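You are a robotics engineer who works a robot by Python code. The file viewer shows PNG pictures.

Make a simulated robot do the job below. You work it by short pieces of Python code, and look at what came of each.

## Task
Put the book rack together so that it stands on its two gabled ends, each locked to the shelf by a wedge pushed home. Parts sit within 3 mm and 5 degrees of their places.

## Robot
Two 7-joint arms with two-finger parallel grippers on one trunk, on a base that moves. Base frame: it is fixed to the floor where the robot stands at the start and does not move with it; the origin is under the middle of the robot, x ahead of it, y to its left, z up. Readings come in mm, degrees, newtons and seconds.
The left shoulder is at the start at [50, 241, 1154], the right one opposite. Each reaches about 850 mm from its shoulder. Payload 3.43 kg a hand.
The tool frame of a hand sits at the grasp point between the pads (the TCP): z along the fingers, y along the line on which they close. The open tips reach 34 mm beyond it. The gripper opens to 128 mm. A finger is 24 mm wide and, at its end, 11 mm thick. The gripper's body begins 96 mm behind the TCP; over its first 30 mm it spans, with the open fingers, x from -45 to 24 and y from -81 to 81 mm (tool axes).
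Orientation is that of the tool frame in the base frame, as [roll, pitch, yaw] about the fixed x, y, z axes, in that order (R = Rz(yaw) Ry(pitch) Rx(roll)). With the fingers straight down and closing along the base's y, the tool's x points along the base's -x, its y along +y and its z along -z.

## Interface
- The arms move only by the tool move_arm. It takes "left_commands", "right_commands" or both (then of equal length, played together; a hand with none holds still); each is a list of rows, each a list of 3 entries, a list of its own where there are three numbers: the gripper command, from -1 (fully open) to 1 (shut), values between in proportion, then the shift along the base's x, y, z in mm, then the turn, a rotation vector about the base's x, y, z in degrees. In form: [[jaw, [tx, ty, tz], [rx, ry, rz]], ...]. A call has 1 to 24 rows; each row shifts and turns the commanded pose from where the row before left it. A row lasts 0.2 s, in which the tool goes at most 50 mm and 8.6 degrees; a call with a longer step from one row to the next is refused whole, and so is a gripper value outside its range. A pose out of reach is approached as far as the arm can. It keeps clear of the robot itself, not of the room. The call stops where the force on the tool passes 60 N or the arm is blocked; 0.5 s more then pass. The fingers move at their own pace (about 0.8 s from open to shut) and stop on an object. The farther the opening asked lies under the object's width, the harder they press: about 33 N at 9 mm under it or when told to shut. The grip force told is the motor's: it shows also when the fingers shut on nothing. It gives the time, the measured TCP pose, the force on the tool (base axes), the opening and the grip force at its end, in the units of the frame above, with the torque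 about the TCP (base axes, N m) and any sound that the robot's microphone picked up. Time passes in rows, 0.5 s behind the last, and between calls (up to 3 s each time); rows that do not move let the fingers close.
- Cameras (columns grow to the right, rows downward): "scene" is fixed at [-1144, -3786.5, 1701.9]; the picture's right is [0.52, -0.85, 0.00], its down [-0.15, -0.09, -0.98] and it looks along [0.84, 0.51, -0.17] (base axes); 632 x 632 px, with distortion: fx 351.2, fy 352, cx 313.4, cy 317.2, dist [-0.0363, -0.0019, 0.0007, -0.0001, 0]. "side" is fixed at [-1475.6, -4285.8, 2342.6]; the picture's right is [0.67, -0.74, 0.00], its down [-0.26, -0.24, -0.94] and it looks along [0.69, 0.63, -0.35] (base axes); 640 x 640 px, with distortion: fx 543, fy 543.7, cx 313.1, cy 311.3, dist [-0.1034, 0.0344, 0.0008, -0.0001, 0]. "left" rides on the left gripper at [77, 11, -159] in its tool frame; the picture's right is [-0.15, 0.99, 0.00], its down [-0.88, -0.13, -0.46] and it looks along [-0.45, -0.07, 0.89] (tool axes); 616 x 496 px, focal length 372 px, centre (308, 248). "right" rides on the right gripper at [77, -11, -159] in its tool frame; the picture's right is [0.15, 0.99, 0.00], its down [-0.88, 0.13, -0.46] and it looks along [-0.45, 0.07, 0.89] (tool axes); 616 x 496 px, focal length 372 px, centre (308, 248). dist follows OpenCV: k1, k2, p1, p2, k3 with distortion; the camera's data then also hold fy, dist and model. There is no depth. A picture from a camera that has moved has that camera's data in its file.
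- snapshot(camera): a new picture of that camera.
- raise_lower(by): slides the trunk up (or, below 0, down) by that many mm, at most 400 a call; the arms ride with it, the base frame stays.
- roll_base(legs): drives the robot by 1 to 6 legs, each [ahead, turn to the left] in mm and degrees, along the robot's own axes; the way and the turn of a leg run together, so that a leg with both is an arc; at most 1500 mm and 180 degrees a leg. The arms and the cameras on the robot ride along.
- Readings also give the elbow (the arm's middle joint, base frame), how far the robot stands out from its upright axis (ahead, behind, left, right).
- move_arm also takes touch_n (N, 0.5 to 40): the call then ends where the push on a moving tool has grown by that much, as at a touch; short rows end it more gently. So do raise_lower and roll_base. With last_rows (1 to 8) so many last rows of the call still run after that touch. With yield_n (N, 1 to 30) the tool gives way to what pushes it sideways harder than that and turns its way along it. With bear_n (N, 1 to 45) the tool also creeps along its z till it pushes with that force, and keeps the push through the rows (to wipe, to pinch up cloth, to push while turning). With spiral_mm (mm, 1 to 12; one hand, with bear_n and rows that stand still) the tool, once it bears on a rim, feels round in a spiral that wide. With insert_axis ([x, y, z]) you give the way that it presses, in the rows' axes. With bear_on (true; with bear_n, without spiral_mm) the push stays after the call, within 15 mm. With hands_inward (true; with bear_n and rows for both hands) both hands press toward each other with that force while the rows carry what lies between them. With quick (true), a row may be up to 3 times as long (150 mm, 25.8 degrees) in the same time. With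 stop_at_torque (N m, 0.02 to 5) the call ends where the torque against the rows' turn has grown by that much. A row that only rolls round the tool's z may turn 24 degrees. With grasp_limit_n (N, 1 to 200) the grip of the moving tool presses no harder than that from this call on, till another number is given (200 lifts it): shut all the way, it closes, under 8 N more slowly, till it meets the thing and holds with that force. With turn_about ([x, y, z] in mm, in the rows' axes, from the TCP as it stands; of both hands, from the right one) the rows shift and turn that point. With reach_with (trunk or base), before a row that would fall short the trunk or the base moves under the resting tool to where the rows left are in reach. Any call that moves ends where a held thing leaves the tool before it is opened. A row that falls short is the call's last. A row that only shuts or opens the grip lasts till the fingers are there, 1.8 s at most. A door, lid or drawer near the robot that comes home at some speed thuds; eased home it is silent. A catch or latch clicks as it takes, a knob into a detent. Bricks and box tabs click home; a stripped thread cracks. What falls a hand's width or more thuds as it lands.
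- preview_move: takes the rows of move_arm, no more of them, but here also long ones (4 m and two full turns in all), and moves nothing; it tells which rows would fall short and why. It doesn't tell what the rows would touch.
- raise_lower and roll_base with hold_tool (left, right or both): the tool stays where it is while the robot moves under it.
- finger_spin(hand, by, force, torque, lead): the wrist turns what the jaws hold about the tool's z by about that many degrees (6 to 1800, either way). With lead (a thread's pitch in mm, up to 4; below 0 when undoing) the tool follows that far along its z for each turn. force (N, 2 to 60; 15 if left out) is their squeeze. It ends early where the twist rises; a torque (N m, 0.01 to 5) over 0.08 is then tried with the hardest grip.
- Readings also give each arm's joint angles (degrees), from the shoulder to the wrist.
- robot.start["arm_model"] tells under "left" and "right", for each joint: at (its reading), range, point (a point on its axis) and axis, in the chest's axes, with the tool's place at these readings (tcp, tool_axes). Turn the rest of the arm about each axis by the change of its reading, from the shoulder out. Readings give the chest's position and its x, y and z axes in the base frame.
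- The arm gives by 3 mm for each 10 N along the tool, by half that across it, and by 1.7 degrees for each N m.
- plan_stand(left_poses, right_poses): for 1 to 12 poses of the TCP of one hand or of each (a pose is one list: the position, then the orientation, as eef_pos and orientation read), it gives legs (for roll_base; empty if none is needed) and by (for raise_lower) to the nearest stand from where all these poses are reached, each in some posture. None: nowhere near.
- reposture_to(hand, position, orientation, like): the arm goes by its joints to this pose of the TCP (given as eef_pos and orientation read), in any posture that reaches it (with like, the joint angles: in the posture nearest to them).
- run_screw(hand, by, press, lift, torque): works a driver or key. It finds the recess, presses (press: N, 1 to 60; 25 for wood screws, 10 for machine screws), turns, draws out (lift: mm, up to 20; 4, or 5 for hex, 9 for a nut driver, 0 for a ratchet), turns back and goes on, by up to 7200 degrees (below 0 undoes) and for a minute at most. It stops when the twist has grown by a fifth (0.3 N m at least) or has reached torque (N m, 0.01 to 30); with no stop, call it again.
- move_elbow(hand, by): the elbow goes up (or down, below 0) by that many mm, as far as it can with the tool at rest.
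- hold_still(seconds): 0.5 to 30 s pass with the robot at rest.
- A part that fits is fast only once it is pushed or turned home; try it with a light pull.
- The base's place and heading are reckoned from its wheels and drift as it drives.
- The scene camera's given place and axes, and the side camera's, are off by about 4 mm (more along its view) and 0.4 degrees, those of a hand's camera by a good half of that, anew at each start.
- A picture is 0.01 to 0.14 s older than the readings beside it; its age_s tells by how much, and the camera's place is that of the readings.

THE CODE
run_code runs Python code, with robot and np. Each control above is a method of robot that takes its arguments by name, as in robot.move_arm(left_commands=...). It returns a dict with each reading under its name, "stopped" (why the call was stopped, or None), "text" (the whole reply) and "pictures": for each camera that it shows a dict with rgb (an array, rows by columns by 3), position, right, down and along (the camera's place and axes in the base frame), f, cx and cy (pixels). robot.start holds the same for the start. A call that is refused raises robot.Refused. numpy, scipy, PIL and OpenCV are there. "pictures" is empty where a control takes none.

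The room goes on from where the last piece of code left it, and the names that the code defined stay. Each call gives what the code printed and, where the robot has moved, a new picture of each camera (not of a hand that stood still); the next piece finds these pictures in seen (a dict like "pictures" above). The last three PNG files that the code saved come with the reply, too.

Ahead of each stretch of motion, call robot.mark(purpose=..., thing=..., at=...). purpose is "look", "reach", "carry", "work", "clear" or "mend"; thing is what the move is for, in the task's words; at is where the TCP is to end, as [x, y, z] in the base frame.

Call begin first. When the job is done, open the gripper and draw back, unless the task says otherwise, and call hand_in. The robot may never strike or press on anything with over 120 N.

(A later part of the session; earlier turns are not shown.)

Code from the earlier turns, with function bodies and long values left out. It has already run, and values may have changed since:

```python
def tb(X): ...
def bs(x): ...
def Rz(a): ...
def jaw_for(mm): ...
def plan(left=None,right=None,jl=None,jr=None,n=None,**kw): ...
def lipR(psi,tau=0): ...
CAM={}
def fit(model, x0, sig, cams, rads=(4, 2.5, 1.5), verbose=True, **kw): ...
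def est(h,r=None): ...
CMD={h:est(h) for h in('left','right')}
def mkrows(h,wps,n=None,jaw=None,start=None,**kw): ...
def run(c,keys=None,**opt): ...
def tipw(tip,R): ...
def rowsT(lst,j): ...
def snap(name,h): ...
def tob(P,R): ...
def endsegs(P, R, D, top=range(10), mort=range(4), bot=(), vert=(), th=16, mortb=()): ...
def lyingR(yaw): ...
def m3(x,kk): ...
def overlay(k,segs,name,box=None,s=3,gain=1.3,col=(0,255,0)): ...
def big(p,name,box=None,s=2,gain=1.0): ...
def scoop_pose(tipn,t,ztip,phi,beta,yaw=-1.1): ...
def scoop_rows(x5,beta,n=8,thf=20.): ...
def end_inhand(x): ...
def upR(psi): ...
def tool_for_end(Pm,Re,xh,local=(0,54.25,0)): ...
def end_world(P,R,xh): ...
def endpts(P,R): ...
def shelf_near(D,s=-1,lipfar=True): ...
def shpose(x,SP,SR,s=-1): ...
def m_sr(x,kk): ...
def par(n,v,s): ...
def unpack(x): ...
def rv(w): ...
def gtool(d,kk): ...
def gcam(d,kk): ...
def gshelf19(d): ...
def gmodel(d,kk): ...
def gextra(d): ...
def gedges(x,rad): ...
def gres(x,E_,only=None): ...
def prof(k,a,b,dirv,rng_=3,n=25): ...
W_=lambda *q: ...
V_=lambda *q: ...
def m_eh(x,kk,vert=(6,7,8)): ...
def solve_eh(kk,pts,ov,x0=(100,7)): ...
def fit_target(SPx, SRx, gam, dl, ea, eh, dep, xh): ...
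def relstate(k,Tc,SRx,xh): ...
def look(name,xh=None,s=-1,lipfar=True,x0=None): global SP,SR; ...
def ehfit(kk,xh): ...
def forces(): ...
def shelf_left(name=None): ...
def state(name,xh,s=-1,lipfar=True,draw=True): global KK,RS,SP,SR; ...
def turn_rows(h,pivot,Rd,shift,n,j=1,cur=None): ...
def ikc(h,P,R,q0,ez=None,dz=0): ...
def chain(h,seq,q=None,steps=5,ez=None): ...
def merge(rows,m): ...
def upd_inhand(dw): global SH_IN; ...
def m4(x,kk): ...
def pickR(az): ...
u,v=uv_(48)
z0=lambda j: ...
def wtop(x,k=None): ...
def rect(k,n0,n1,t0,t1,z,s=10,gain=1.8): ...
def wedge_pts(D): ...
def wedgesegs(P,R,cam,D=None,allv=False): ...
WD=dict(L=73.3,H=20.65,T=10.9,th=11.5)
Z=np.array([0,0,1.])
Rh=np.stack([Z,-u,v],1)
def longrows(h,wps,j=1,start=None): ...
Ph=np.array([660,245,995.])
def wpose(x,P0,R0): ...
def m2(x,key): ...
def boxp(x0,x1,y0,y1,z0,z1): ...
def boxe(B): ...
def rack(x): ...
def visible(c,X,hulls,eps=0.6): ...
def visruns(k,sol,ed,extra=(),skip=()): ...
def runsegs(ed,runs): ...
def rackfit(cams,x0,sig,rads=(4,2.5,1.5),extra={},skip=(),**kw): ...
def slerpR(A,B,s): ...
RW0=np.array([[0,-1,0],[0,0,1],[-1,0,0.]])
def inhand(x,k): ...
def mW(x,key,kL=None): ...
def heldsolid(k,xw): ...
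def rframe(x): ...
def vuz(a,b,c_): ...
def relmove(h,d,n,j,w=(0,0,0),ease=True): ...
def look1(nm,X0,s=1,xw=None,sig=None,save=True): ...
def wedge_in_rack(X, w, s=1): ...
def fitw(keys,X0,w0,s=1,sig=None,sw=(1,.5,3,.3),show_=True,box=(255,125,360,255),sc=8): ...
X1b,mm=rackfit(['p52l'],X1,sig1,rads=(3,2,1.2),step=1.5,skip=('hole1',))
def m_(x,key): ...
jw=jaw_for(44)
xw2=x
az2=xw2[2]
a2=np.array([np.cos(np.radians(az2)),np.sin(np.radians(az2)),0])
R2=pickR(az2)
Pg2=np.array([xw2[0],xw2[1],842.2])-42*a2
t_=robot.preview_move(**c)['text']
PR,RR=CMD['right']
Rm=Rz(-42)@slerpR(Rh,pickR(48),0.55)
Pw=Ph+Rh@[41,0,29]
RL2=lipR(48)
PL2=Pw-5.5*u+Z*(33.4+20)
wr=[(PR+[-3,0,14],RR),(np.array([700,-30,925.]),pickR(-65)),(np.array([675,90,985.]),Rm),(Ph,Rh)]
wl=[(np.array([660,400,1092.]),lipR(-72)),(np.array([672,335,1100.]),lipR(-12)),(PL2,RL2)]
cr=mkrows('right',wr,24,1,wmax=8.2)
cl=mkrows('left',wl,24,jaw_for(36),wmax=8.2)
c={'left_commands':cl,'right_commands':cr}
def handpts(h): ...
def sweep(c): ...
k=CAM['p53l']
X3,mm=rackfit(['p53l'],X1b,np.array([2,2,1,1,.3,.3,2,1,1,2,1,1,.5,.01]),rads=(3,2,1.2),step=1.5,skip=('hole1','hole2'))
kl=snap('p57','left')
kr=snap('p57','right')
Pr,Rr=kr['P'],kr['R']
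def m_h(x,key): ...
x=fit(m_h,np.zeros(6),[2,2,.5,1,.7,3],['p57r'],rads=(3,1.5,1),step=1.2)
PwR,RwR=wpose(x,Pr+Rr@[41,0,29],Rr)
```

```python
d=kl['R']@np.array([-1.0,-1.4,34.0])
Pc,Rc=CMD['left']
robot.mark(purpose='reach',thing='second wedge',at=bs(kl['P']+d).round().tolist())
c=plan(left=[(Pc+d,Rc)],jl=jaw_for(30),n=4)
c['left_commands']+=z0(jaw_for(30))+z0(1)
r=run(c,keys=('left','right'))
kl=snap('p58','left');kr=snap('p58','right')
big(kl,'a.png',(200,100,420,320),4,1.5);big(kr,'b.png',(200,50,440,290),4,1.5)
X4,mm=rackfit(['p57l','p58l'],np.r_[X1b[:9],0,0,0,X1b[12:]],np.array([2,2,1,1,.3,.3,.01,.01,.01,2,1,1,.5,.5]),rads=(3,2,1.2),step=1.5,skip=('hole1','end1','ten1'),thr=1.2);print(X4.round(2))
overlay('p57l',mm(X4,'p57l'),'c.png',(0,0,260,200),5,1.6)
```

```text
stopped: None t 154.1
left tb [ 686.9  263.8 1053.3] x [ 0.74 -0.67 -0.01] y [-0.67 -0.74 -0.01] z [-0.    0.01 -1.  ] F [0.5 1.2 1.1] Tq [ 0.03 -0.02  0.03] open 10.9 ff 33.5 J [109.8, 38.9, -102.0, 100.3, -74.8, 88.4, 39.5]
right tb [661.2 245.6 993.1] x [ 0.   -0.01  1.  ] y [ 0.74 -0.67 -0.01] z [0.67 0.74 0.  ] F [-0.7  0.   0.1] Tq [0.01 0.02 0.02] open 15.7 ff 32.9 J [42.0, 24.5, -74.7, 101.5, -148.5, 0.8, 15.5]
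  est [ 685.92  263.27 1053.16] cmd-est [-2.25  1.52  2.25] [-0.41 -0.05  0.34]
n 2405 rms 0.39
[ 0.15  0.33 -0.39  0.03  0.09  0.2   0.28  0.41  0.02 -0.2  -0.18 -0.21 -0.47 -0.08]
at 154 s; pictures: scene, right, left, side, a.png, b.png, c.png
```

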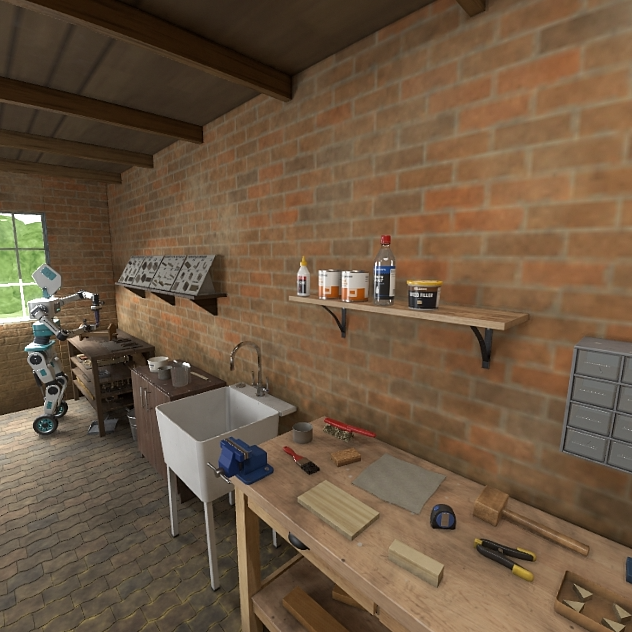

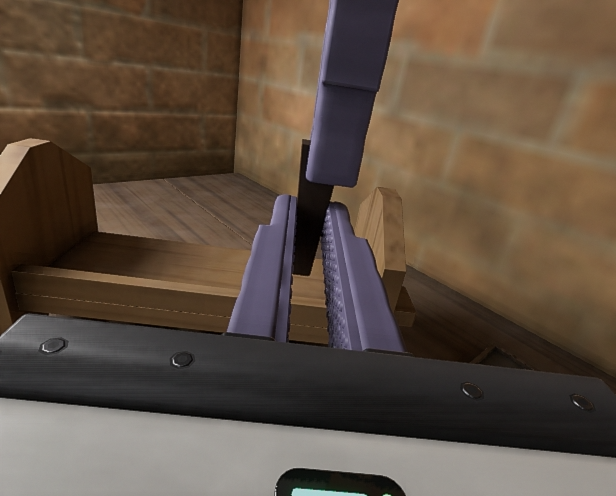

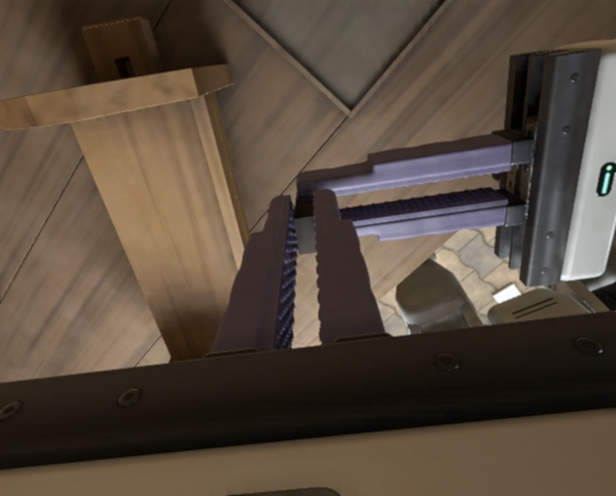

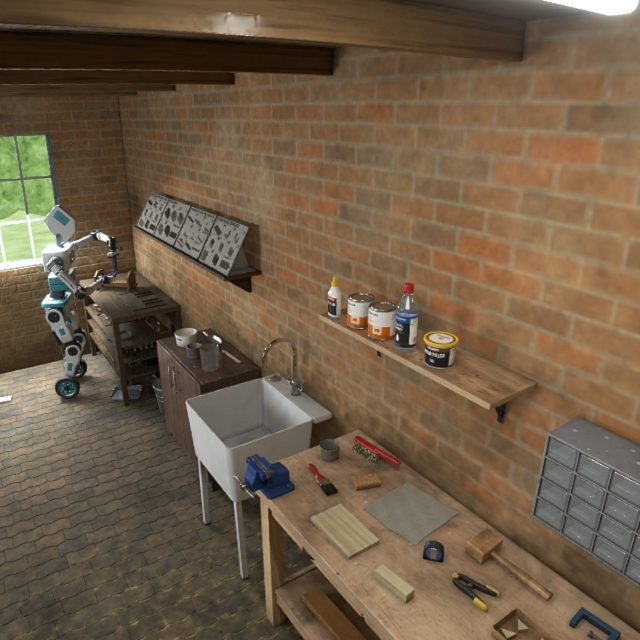

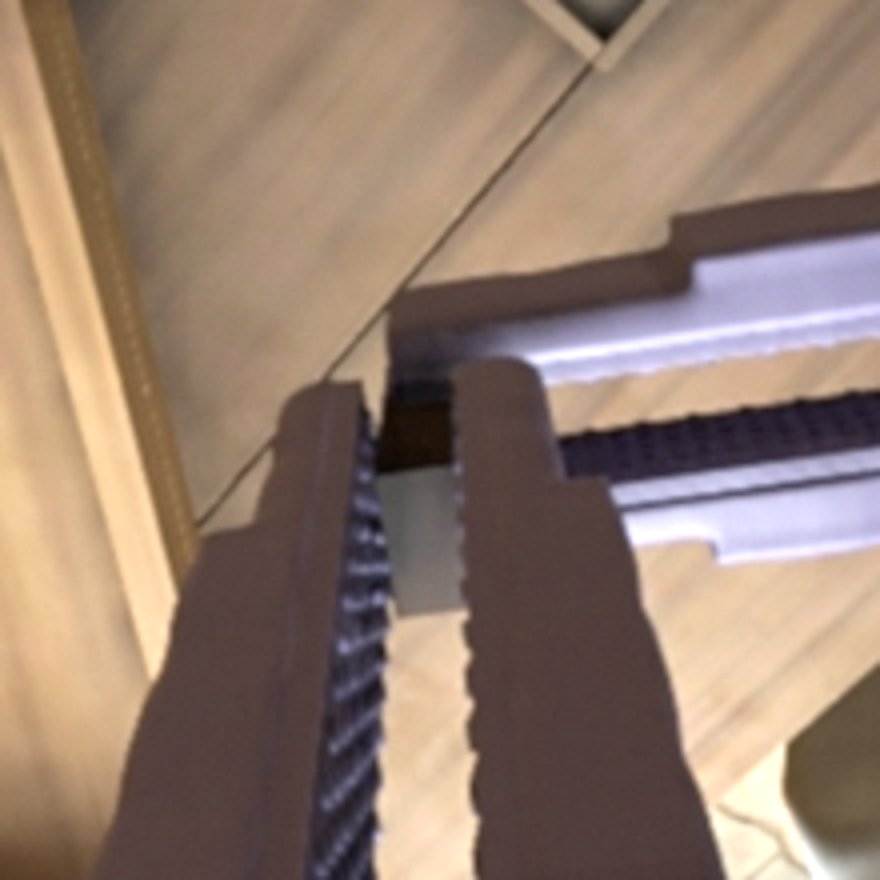

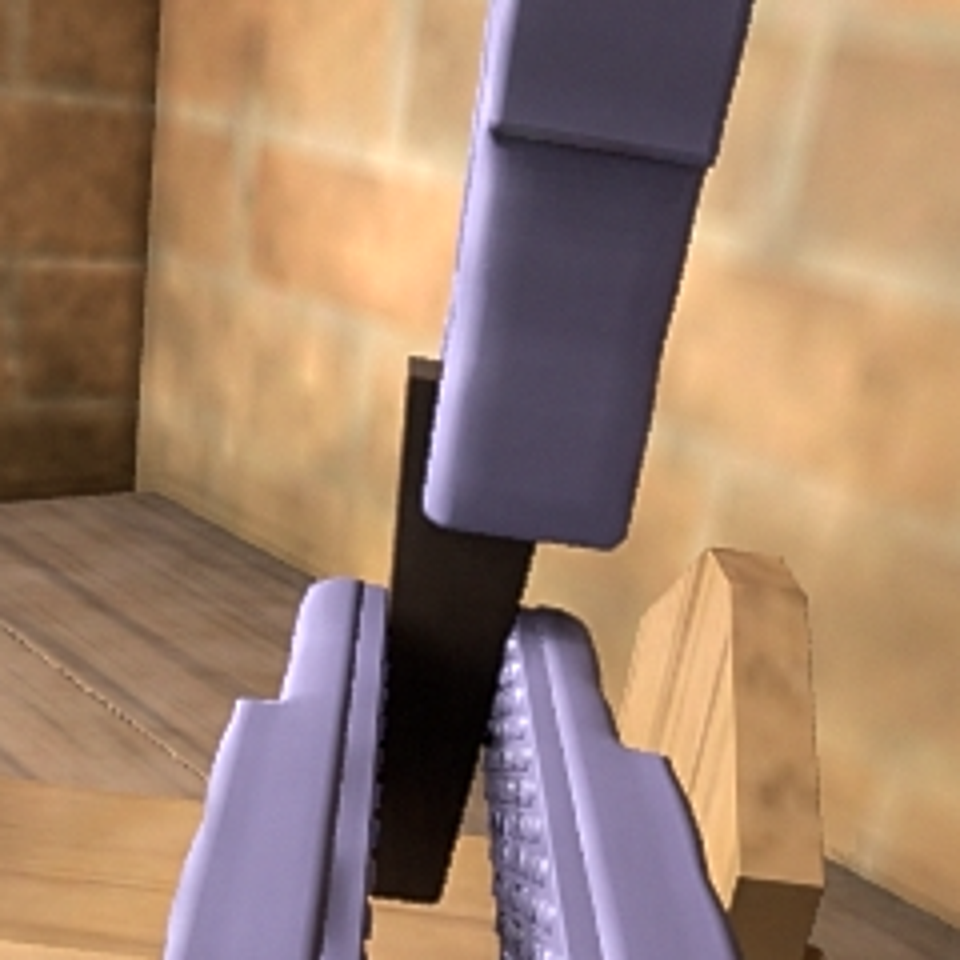

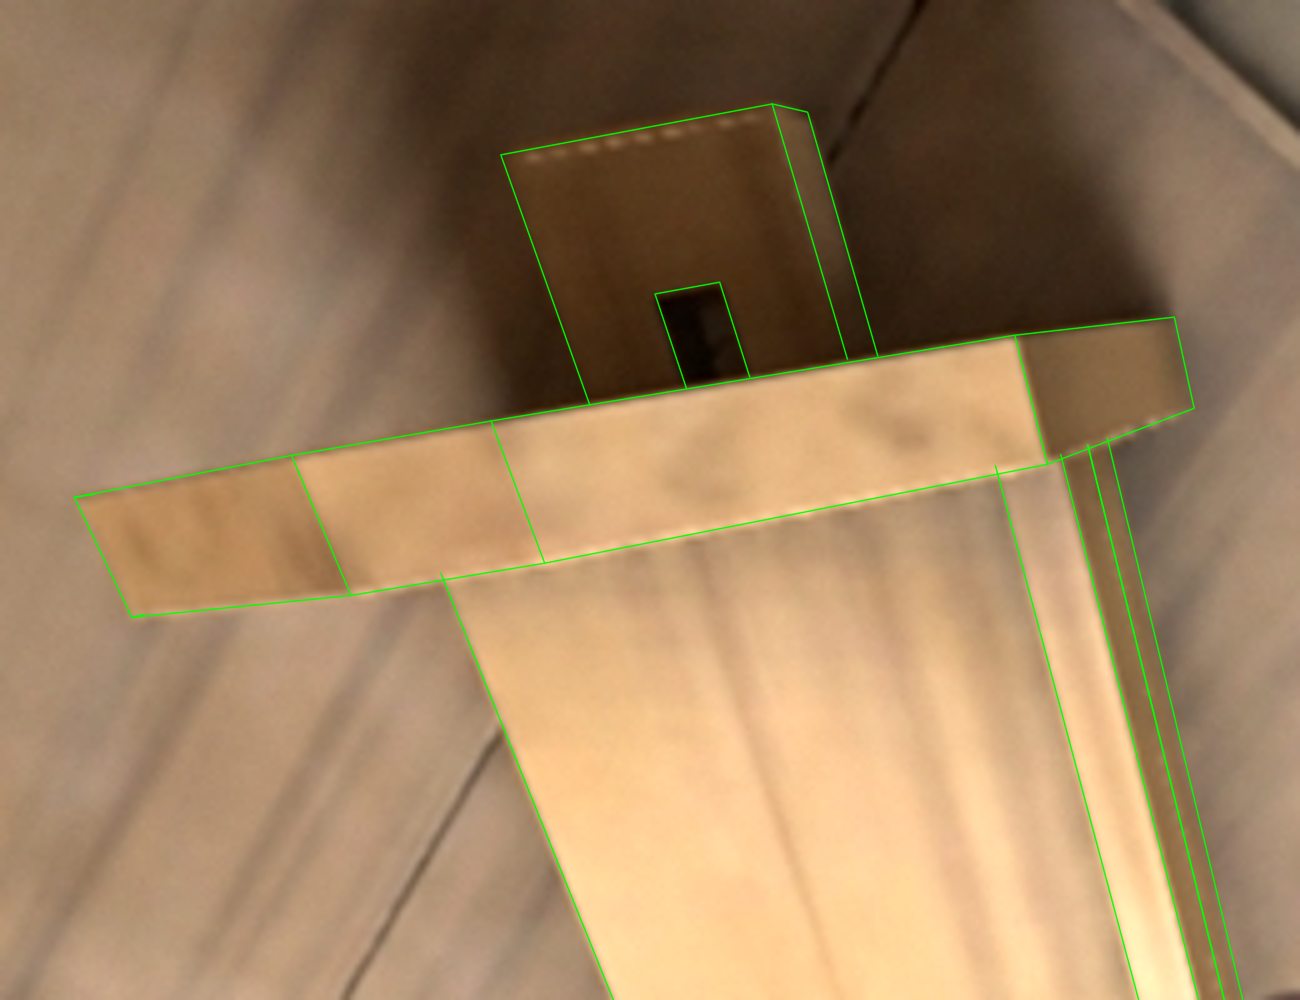

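```python
PR,RR=CMD['right']
robot.mark(purpose='clear',thing='second wedge',at=bs(PR-30*v).round().tolist())
c={'right_commands':z0(jaw_for(44))+mkrows('right',[(PR-30*v,Rh)],2,jaw_for(44))}
print(robot.preview_move(**c)['text'])
r=run(c,keys=('left','right'))
kl=snap('p59','left');kr=snap('p59','right')
RW0_1=RW0.copy()
def mW2(x,key):
    P,R=inhand(x,kl);X=wedge_pts(WD)@R.T+P;L_=lambda a,b,s0=0,s1=1:(X[a]+s0*(X[b]-X[a]),X[a]+s1*(X[b]-X[a]))
    if key.endswith('r'):
        o=kr['R']@[x[6],x[7],0];return [(a+o,b+o) for a,b in[L_(4,7,.3,1),L_(5,6),L_(6,7)]]
    return [L_(0,4),L_(1,5),L_(3,7),L_(0,3,.3,1)]
XW2=fit(mW2,np.array([-1.5,0,3.5,0,0,0,0,0]),[2,.2,2,.7,2,.3,.7,.7],['p59r','p59l'],rads=(3,1.5,1),step=1.0,trim=2);print(XW2.round(2))
Pw_,Rw_=inhand(XW2,kl);print('tip in tool',(Pw_-73.3*Rw_[:,0]-kl['P'])@kl['R'])
overlay('p59l',wedgesegs(Pw_,Rw_,kl['c'],allv=True),'a.png',(270,165,340,265),10,1.8)
overlay('p59r',mW2(XW2,'p59r'),'b.png',(270,110,370,270),6,1.5)
```

```text
every row is in reach
stopped: None t 155.6
left tb [ 686.8  263.7 1053.3] x [ 0.74 -0.67 -0.01] y [-0.67 -0.74 -0.  ] z [-0.    0.01 -1.  ] F [0.7 0.8 0.3] Tq [0.01 0.   0.02] open 10.9 ff 33.0 J [109.8, 38.9, -102.0, 100.3, -74.8, 88.4, 39.5]
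right tb [639.1 222.6 994.6] x [-0.  0.  1.] y [ 0.74 -0.67  0.  ] z [0.67 0.74 0.  ] F [-0.1 -0.2  0.3] Tq [-0.02 -0.    0.01] open 44.9 ff 0.1 J [41.1, 30.3, -74.4, 106.6, -147.7, 0.1, 14.8]
  est [639.43 222.32 994.87] cmd-est [0.49 0.38 0.13] [0.04 0.24 0.17]
n 283 rms 0.11
[-1.56 -0.06  4.31  0.17 -0.65 -0.08 -0.06  0.18]
tip in tool [-7.88 -0.28 93.  ]
at 156 s; pictures: scene, right, side, a.png, b.png
```

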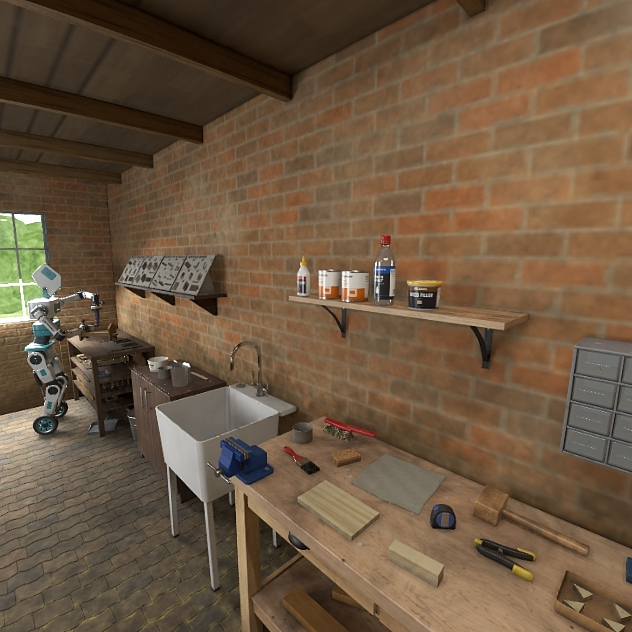

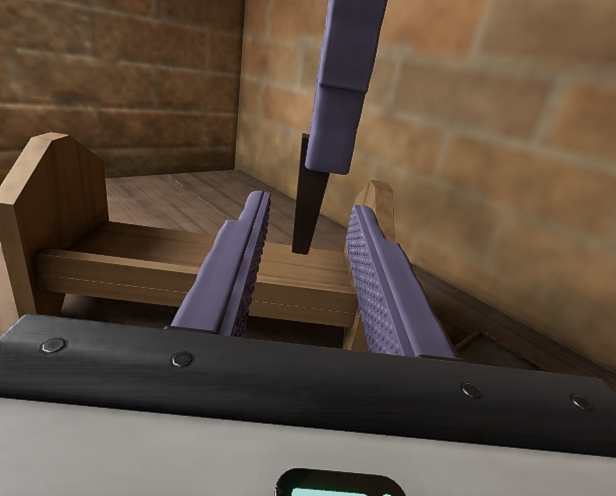

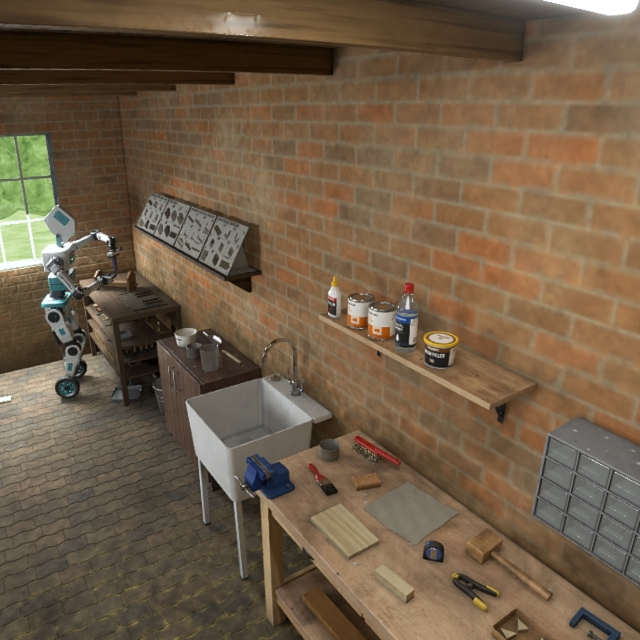

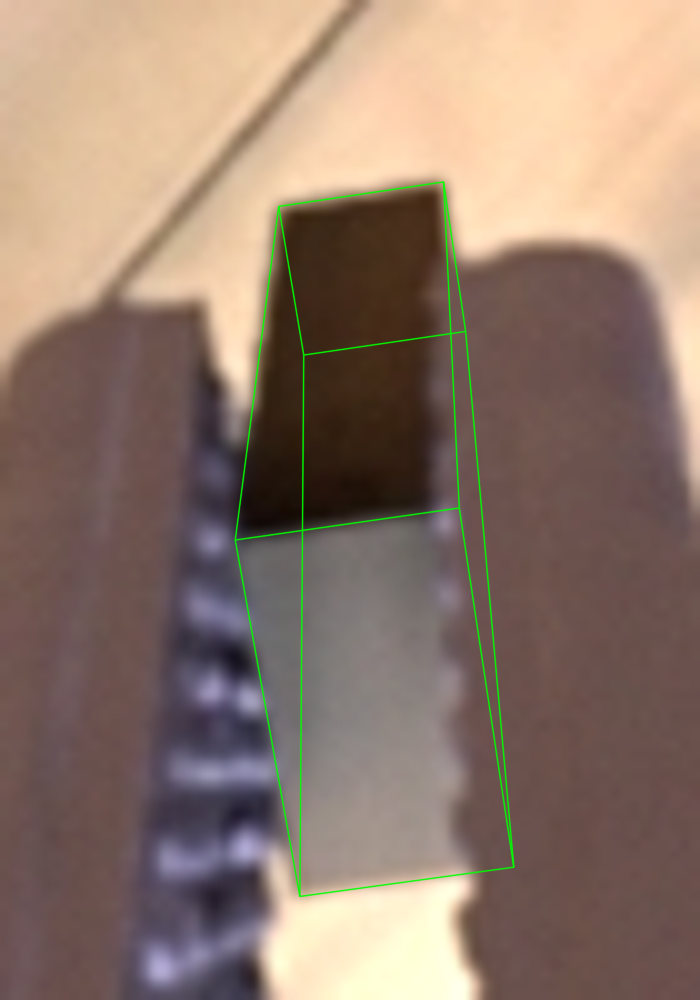

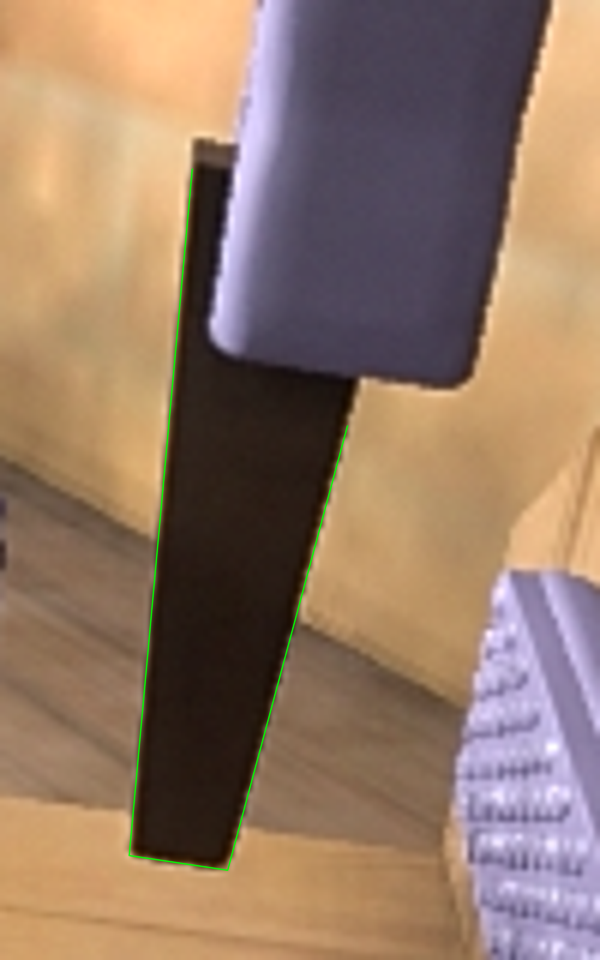

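```python
XW=XW2;C2=rframe(X4)[0];print(C2)
CMD['left']=est('left')
Rin2=rv(np.cross(Z,-u)*3.15)@RL2
wl=[(C2-140*u-122*v+Z*182,RL2),(C2-198*u-100*v+Z*168,Rin2),(C2-200*u-30*v+Z*140,Rin2),(C2-194*u+Z*122,Rin2),(C2-191*u+Z*105,Rin2)]
wr=[(C2-161*u-235*v+Z*100,Rh)]
cl=mkrows('left',wl,13,1)+z0(1);cr=mkrows('right',wr,10,jaw_for(70))+z0(jaw_for(70))*4
c={'left_commands':cl,'right_commands':cr}
print(sweep(c));t_=robot.preview_move(**c)['text'];print(t_)
if t_.startswith('every row'):
    robot.mark(purpose='carry',thing='second wedge',at=bs(wl[-1][0]).round().tolist())
    r=run(c)
    sig2=np.array([2,2,1.5,1,.3,.3,.01,.01,.01,2,1,1,.5,.7])
    X5,kl=look1('p60',X4,s=-1,sig=sig2)
    kr=snap('p60','right');big(kr,'c.png',(220,100,420,320),5,2.0)
```

```text
[713.26 425.53 864.61]
[13, 13, 16, 24, 34, 45, 57, 76, 98, 121, 136, 143, 144, 140, 140]
every row is in reach
stopped: None t 158.5
left tb [856.3 299.7 969.9] x [ 0.74 -0.67 -0.05] y [-0.67 -0.75  0.  ] z [-0.04  0.03 -1.  ] F [-0.8 -0.1 -0.4] Tq [-0.03 -0.03  0.02] open 10.9 ff 32.6 J [95.3, 28.3, -103.9, 53.0, -79.0, 86.4, 4.2]
right tb [678.2 144.9 964.2] x [-0.  0.  1.] y [ 0.74 -0.67  0.  ] z [0.67 0.74 0.  ] F [ 1.7 -0.7  1.3] Tq [ 0.01 -0.01 -0.04] open 70.9 ff 0.1 J [58.5, 35.3, -93.8, 92.7, -138.0, -21.1, 18.6]
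  est [856.46 299.62 969.62] cmd-est [-1.26 -1.89 -0.01] [ 0.46  0.24 -0.26]
  est [677.5  144.03 964.14] cmd-est [-1.84 -0.88  0.47] [-0.03  0.22  0.03]
n 705 rms 0.3
[ 0.29  0.43 -4.16 -0.01  0.09 -0.82  0.28  0.41  0.02 -1.    0.89 -0.21 -0.2  -0.28]
tip v 1.55 tip u [-173.08 -183.95] tip z [14.79 14.  ] head u [-173.52 -194.11] head v 1.48 head z [88.25 86.76] end face 166.6 hole outer 184.52
at 159 s; pictures: scene, right, left, side, a.png, b.png, c.png
```

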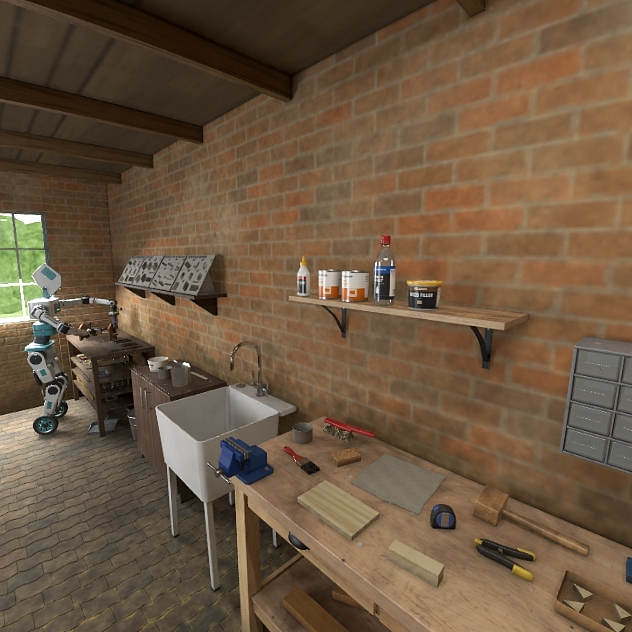

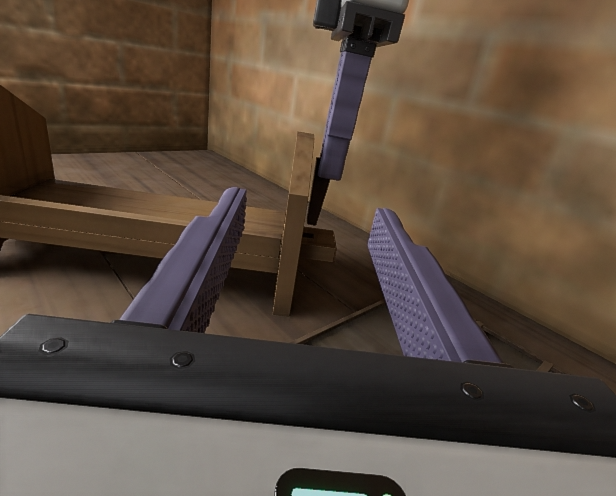

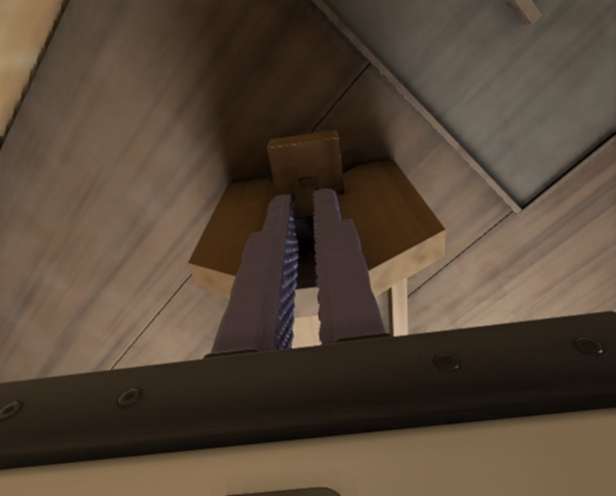

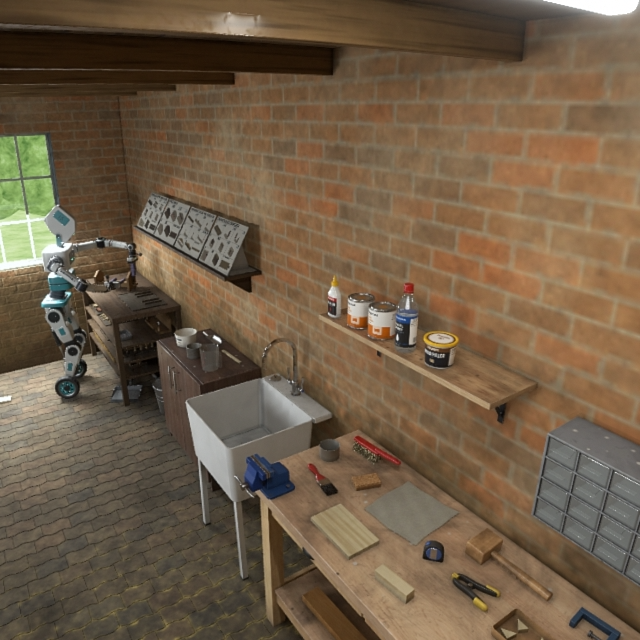

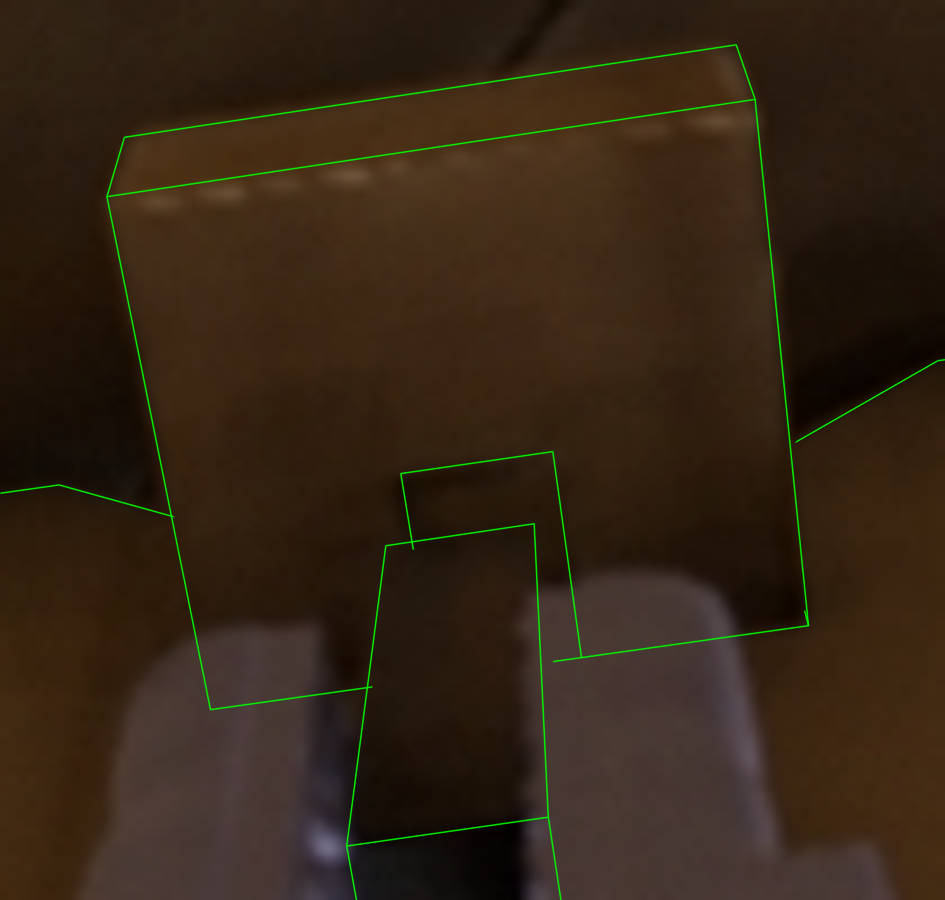

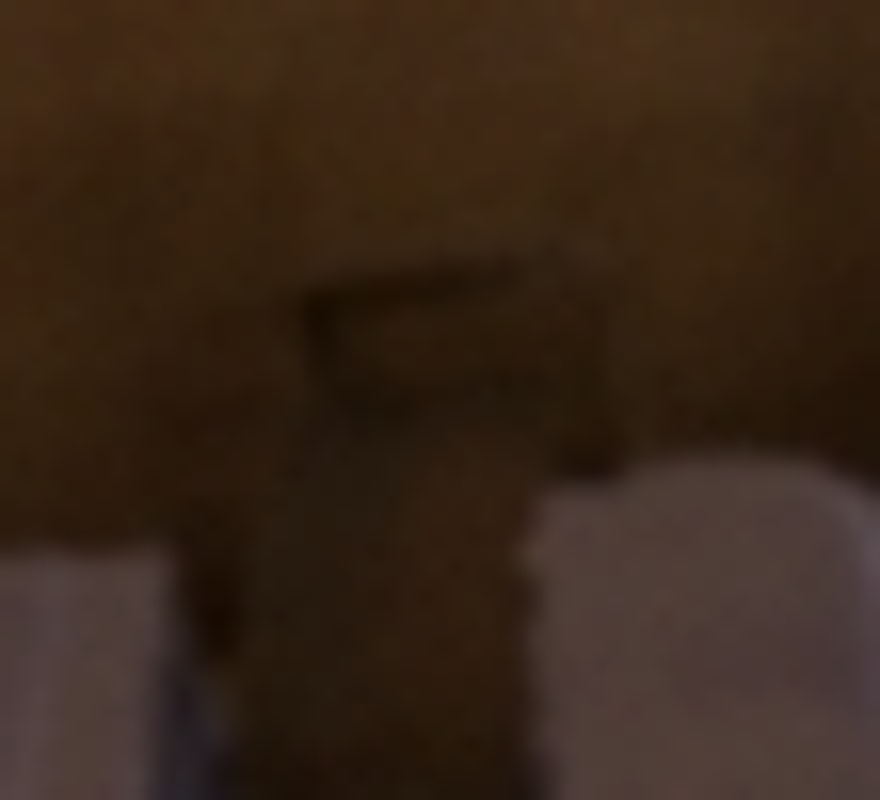

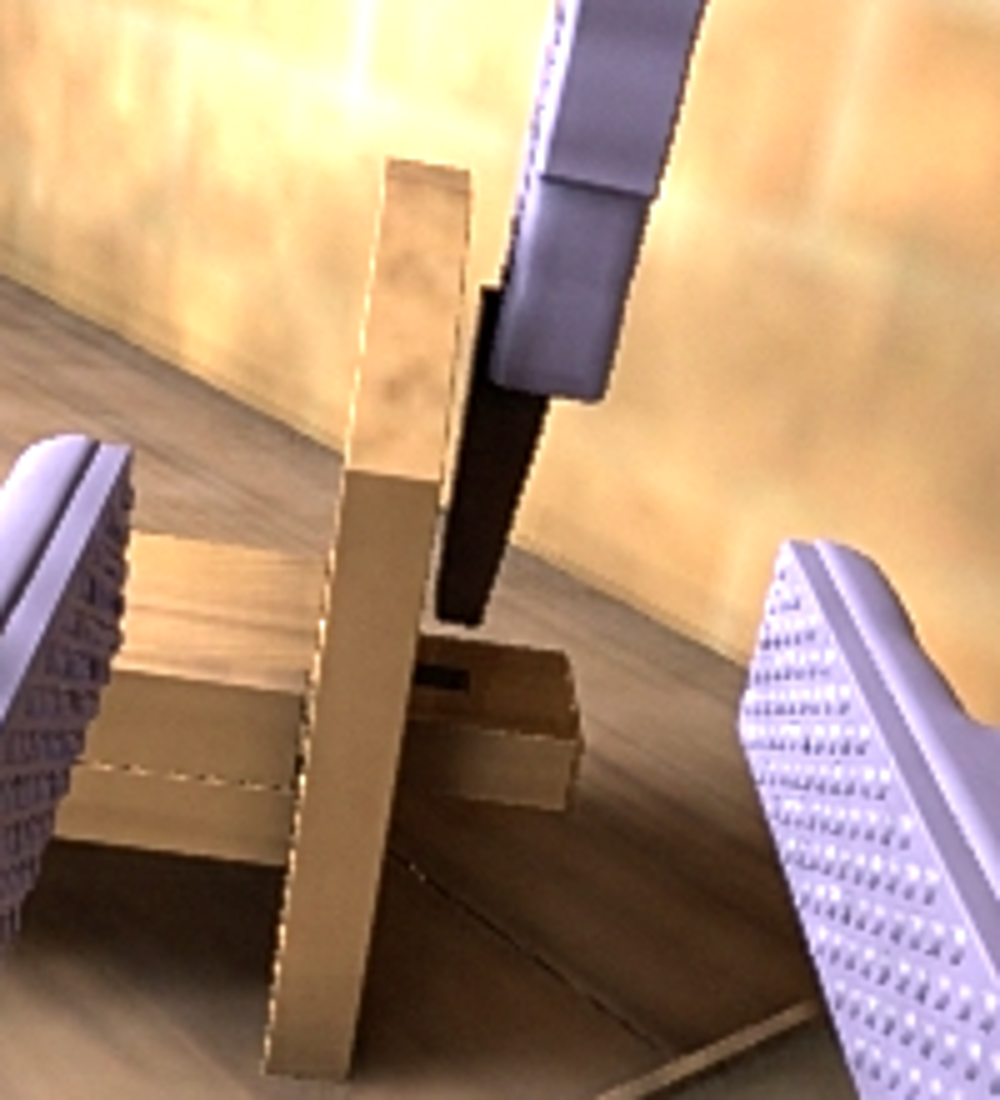

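```python
def enh(k,box,s,name,segs=None,lo=None,hi=None):
    a=k['rgb'].astype(float);sub=a[box[1]:box[3],box[0]:box[2]];g=sub.mean(2)
    lo=np.percentile(g,1) if lo is None else lo;hi=np.percentile(g,97) if hi is None else hi
    k2=dict(k);k2['rgb']=np.clip((a.mean(2,keepdims=True).repeat(3,2)-lo)/(hi-lo),0,1)**0.8*255
    overlay(k2,segs or [],name,box,s,1.0)
X40=X4.copy();X40[2]=-2;X40[4:6]=0
sig2=np.array([2,2,2,1,.15,.15,.01,.01,.01,1,.4,.5,.3,.7])
X5,mm=rackfit(['p60l'],X40,sig2,extra={'p60l':[heldsolid(kl,XW)]},rads=(3,2,1.2),step=1.2,thr=1.0);print(X5.round(2))
Pw_,Rw_=inhand(XW,kl);Pk,Rk=rframe(X5);W=(wedge_pts(WD)@Rw_.T+Pw_-Pk)@Rk;print(W.round(2))
enh(kl,(262,122,352,212),11,'a.png',lo=10,hi=55)
enh(kl,(262,122,352,212),11,'b.png',mm(X5,'p60l')+wedgesegs(Pw_,Rw_,kl['c']),lo=10,hi=55)
overlay('p60l',mm(X5,'p60l'),'c.png',(180,110,450,320),4,1.8)
```

```text
n 927 rms 0.33
[ 0.52  0.45 -2.94 -0.08  0.07 -0.4   0.28  0.41  0.02 -0.94  0.46 -0.14 -0.3  -0.31]
[[   7.35 -193.48   86.94]
 [   7.21 -172.87   88.28]
 [   7.28 -172.97   14.82]
 [   7.35 -183.85   14.11]
 [  -4.15 -193.55   86.93]
 [  -4.28 -172.94   88.27]
 [  -4.22 -173.04   14.81]
 [  -4.15 -183.92   14.1 ]]
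at 159 s; pictures: a.png, b.png, c.png
```

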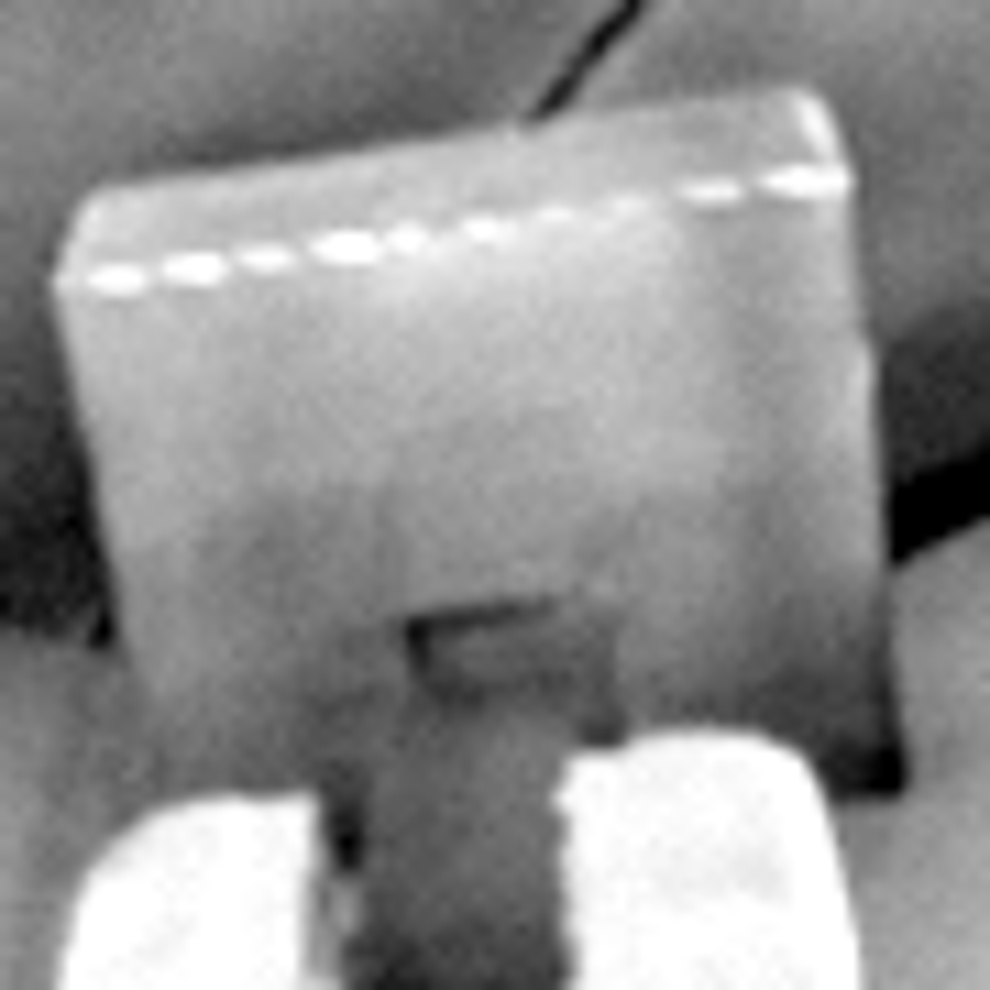

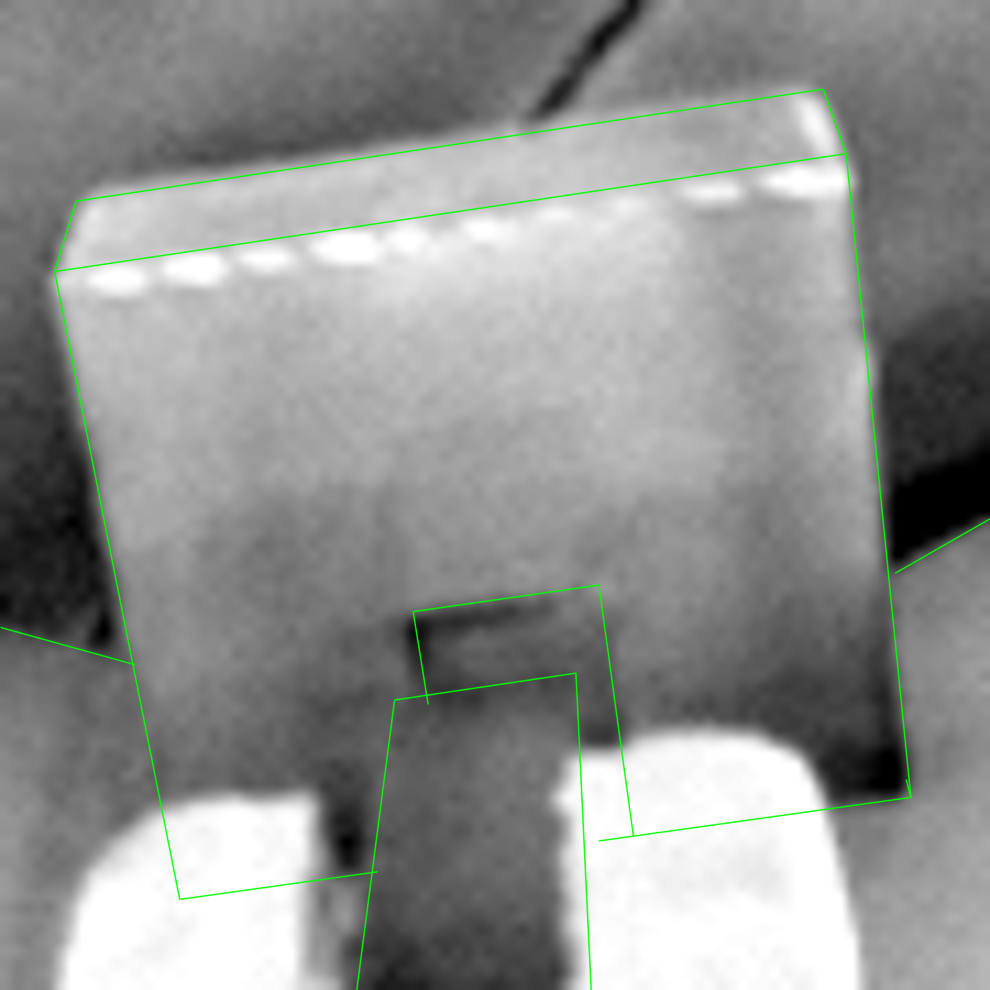

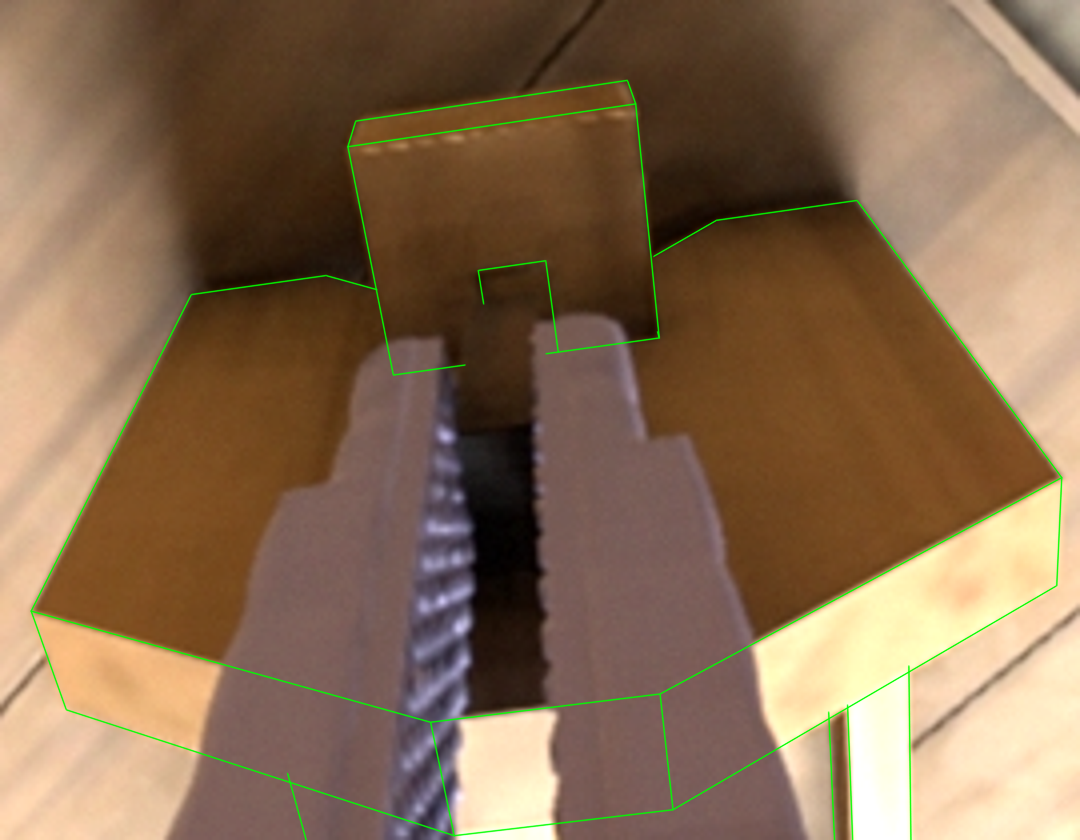

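```python
robot.mark(purpose='carry',thing='second wedge',at=bs(est('left')[0]+vuz(-1.5,3.3,-10.5)).round().tolist())
r=run({'left_commands':rowsT([vuz(-0.9,1.8,-3),vuz(-0.6,1.5,-4.5),vuz(0,0,-3)],1)},touch_n=3)
def look2(nm,X0,ov=True):
    k=snap(nm,'left');X,mm=rackfit([nm+'l'],X0,sig2,extra={nm+'l':[heldsolid(k,XW)]},rads=(3,2,1.2),step=1.2,thr=1.0);print(X.round(2))
    Pw_,Rw_=inhand(XW,k);Pk,Rk=rframe(X);W=(wedge_pts(WD)@Rw_.T+Pw_-Pk)@Rk
    print('tip v',W[[2,3,6,7],0].mean().round(2),'tip u',W[[2,3],1].round(2),'tip z',W[[2,3],2].round(2),'head u',W[[1,0],1].round(2),'head v',W[[0,1,4,5],0].mean().round(2),'head z',W[[1,0],2].round(2),'end face',(167.6+X[9]).round(2),'hole outer',(184.8+X[13]).round(2))
    if ov: enh(k,(255,125,360,230),9,'a.png',mm(X,nm+'l')+wedgesegs(Pw_,Rw_,k['c']),lo=10,hi=60)
    k2=snap(nm,'right');big(k2,'c.png',(260,150,370,290),8,2.0)
    return X,k
X5,kl=look2('p61',X5)
```

```text
stopped: None t 159.5
left tb [850.4 301.3 960.8] x [ 0.74 -0.67 -0.05] y [-0.67 -0.75  0.  ] z [-0.04  0.03 -1.  ] F [-0.1 -0.5  0.1] Tq [-0.    0.01  0.  ] open 10.9 ff 33.0 J [94.7, 29.4, -104.1, 55.6, -79.4, 85.2, 5.6]
  est [850.55 300.58 960.38] cmd-est [ 1.19 -1.77 -1.27] [ 0.5   0.23 -0.23]
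n 954 rms 0.35
[-0.01  0.17 -3.55 -0.1   0.06 -0.77  0.28  0.41  0.02 -0.93  0.78 -0.12 -0.69 -0.2 ]
tip v -1.65 tip u [-168.06 -178.93] tip z [4.63 3.86] head u [-168.36 -188.96] head v -1.64 head z [78.09 76.63] end face 166.67 hole outer 184.6
at 160 s; pictures: scene, left, side, a.png, c.png
```

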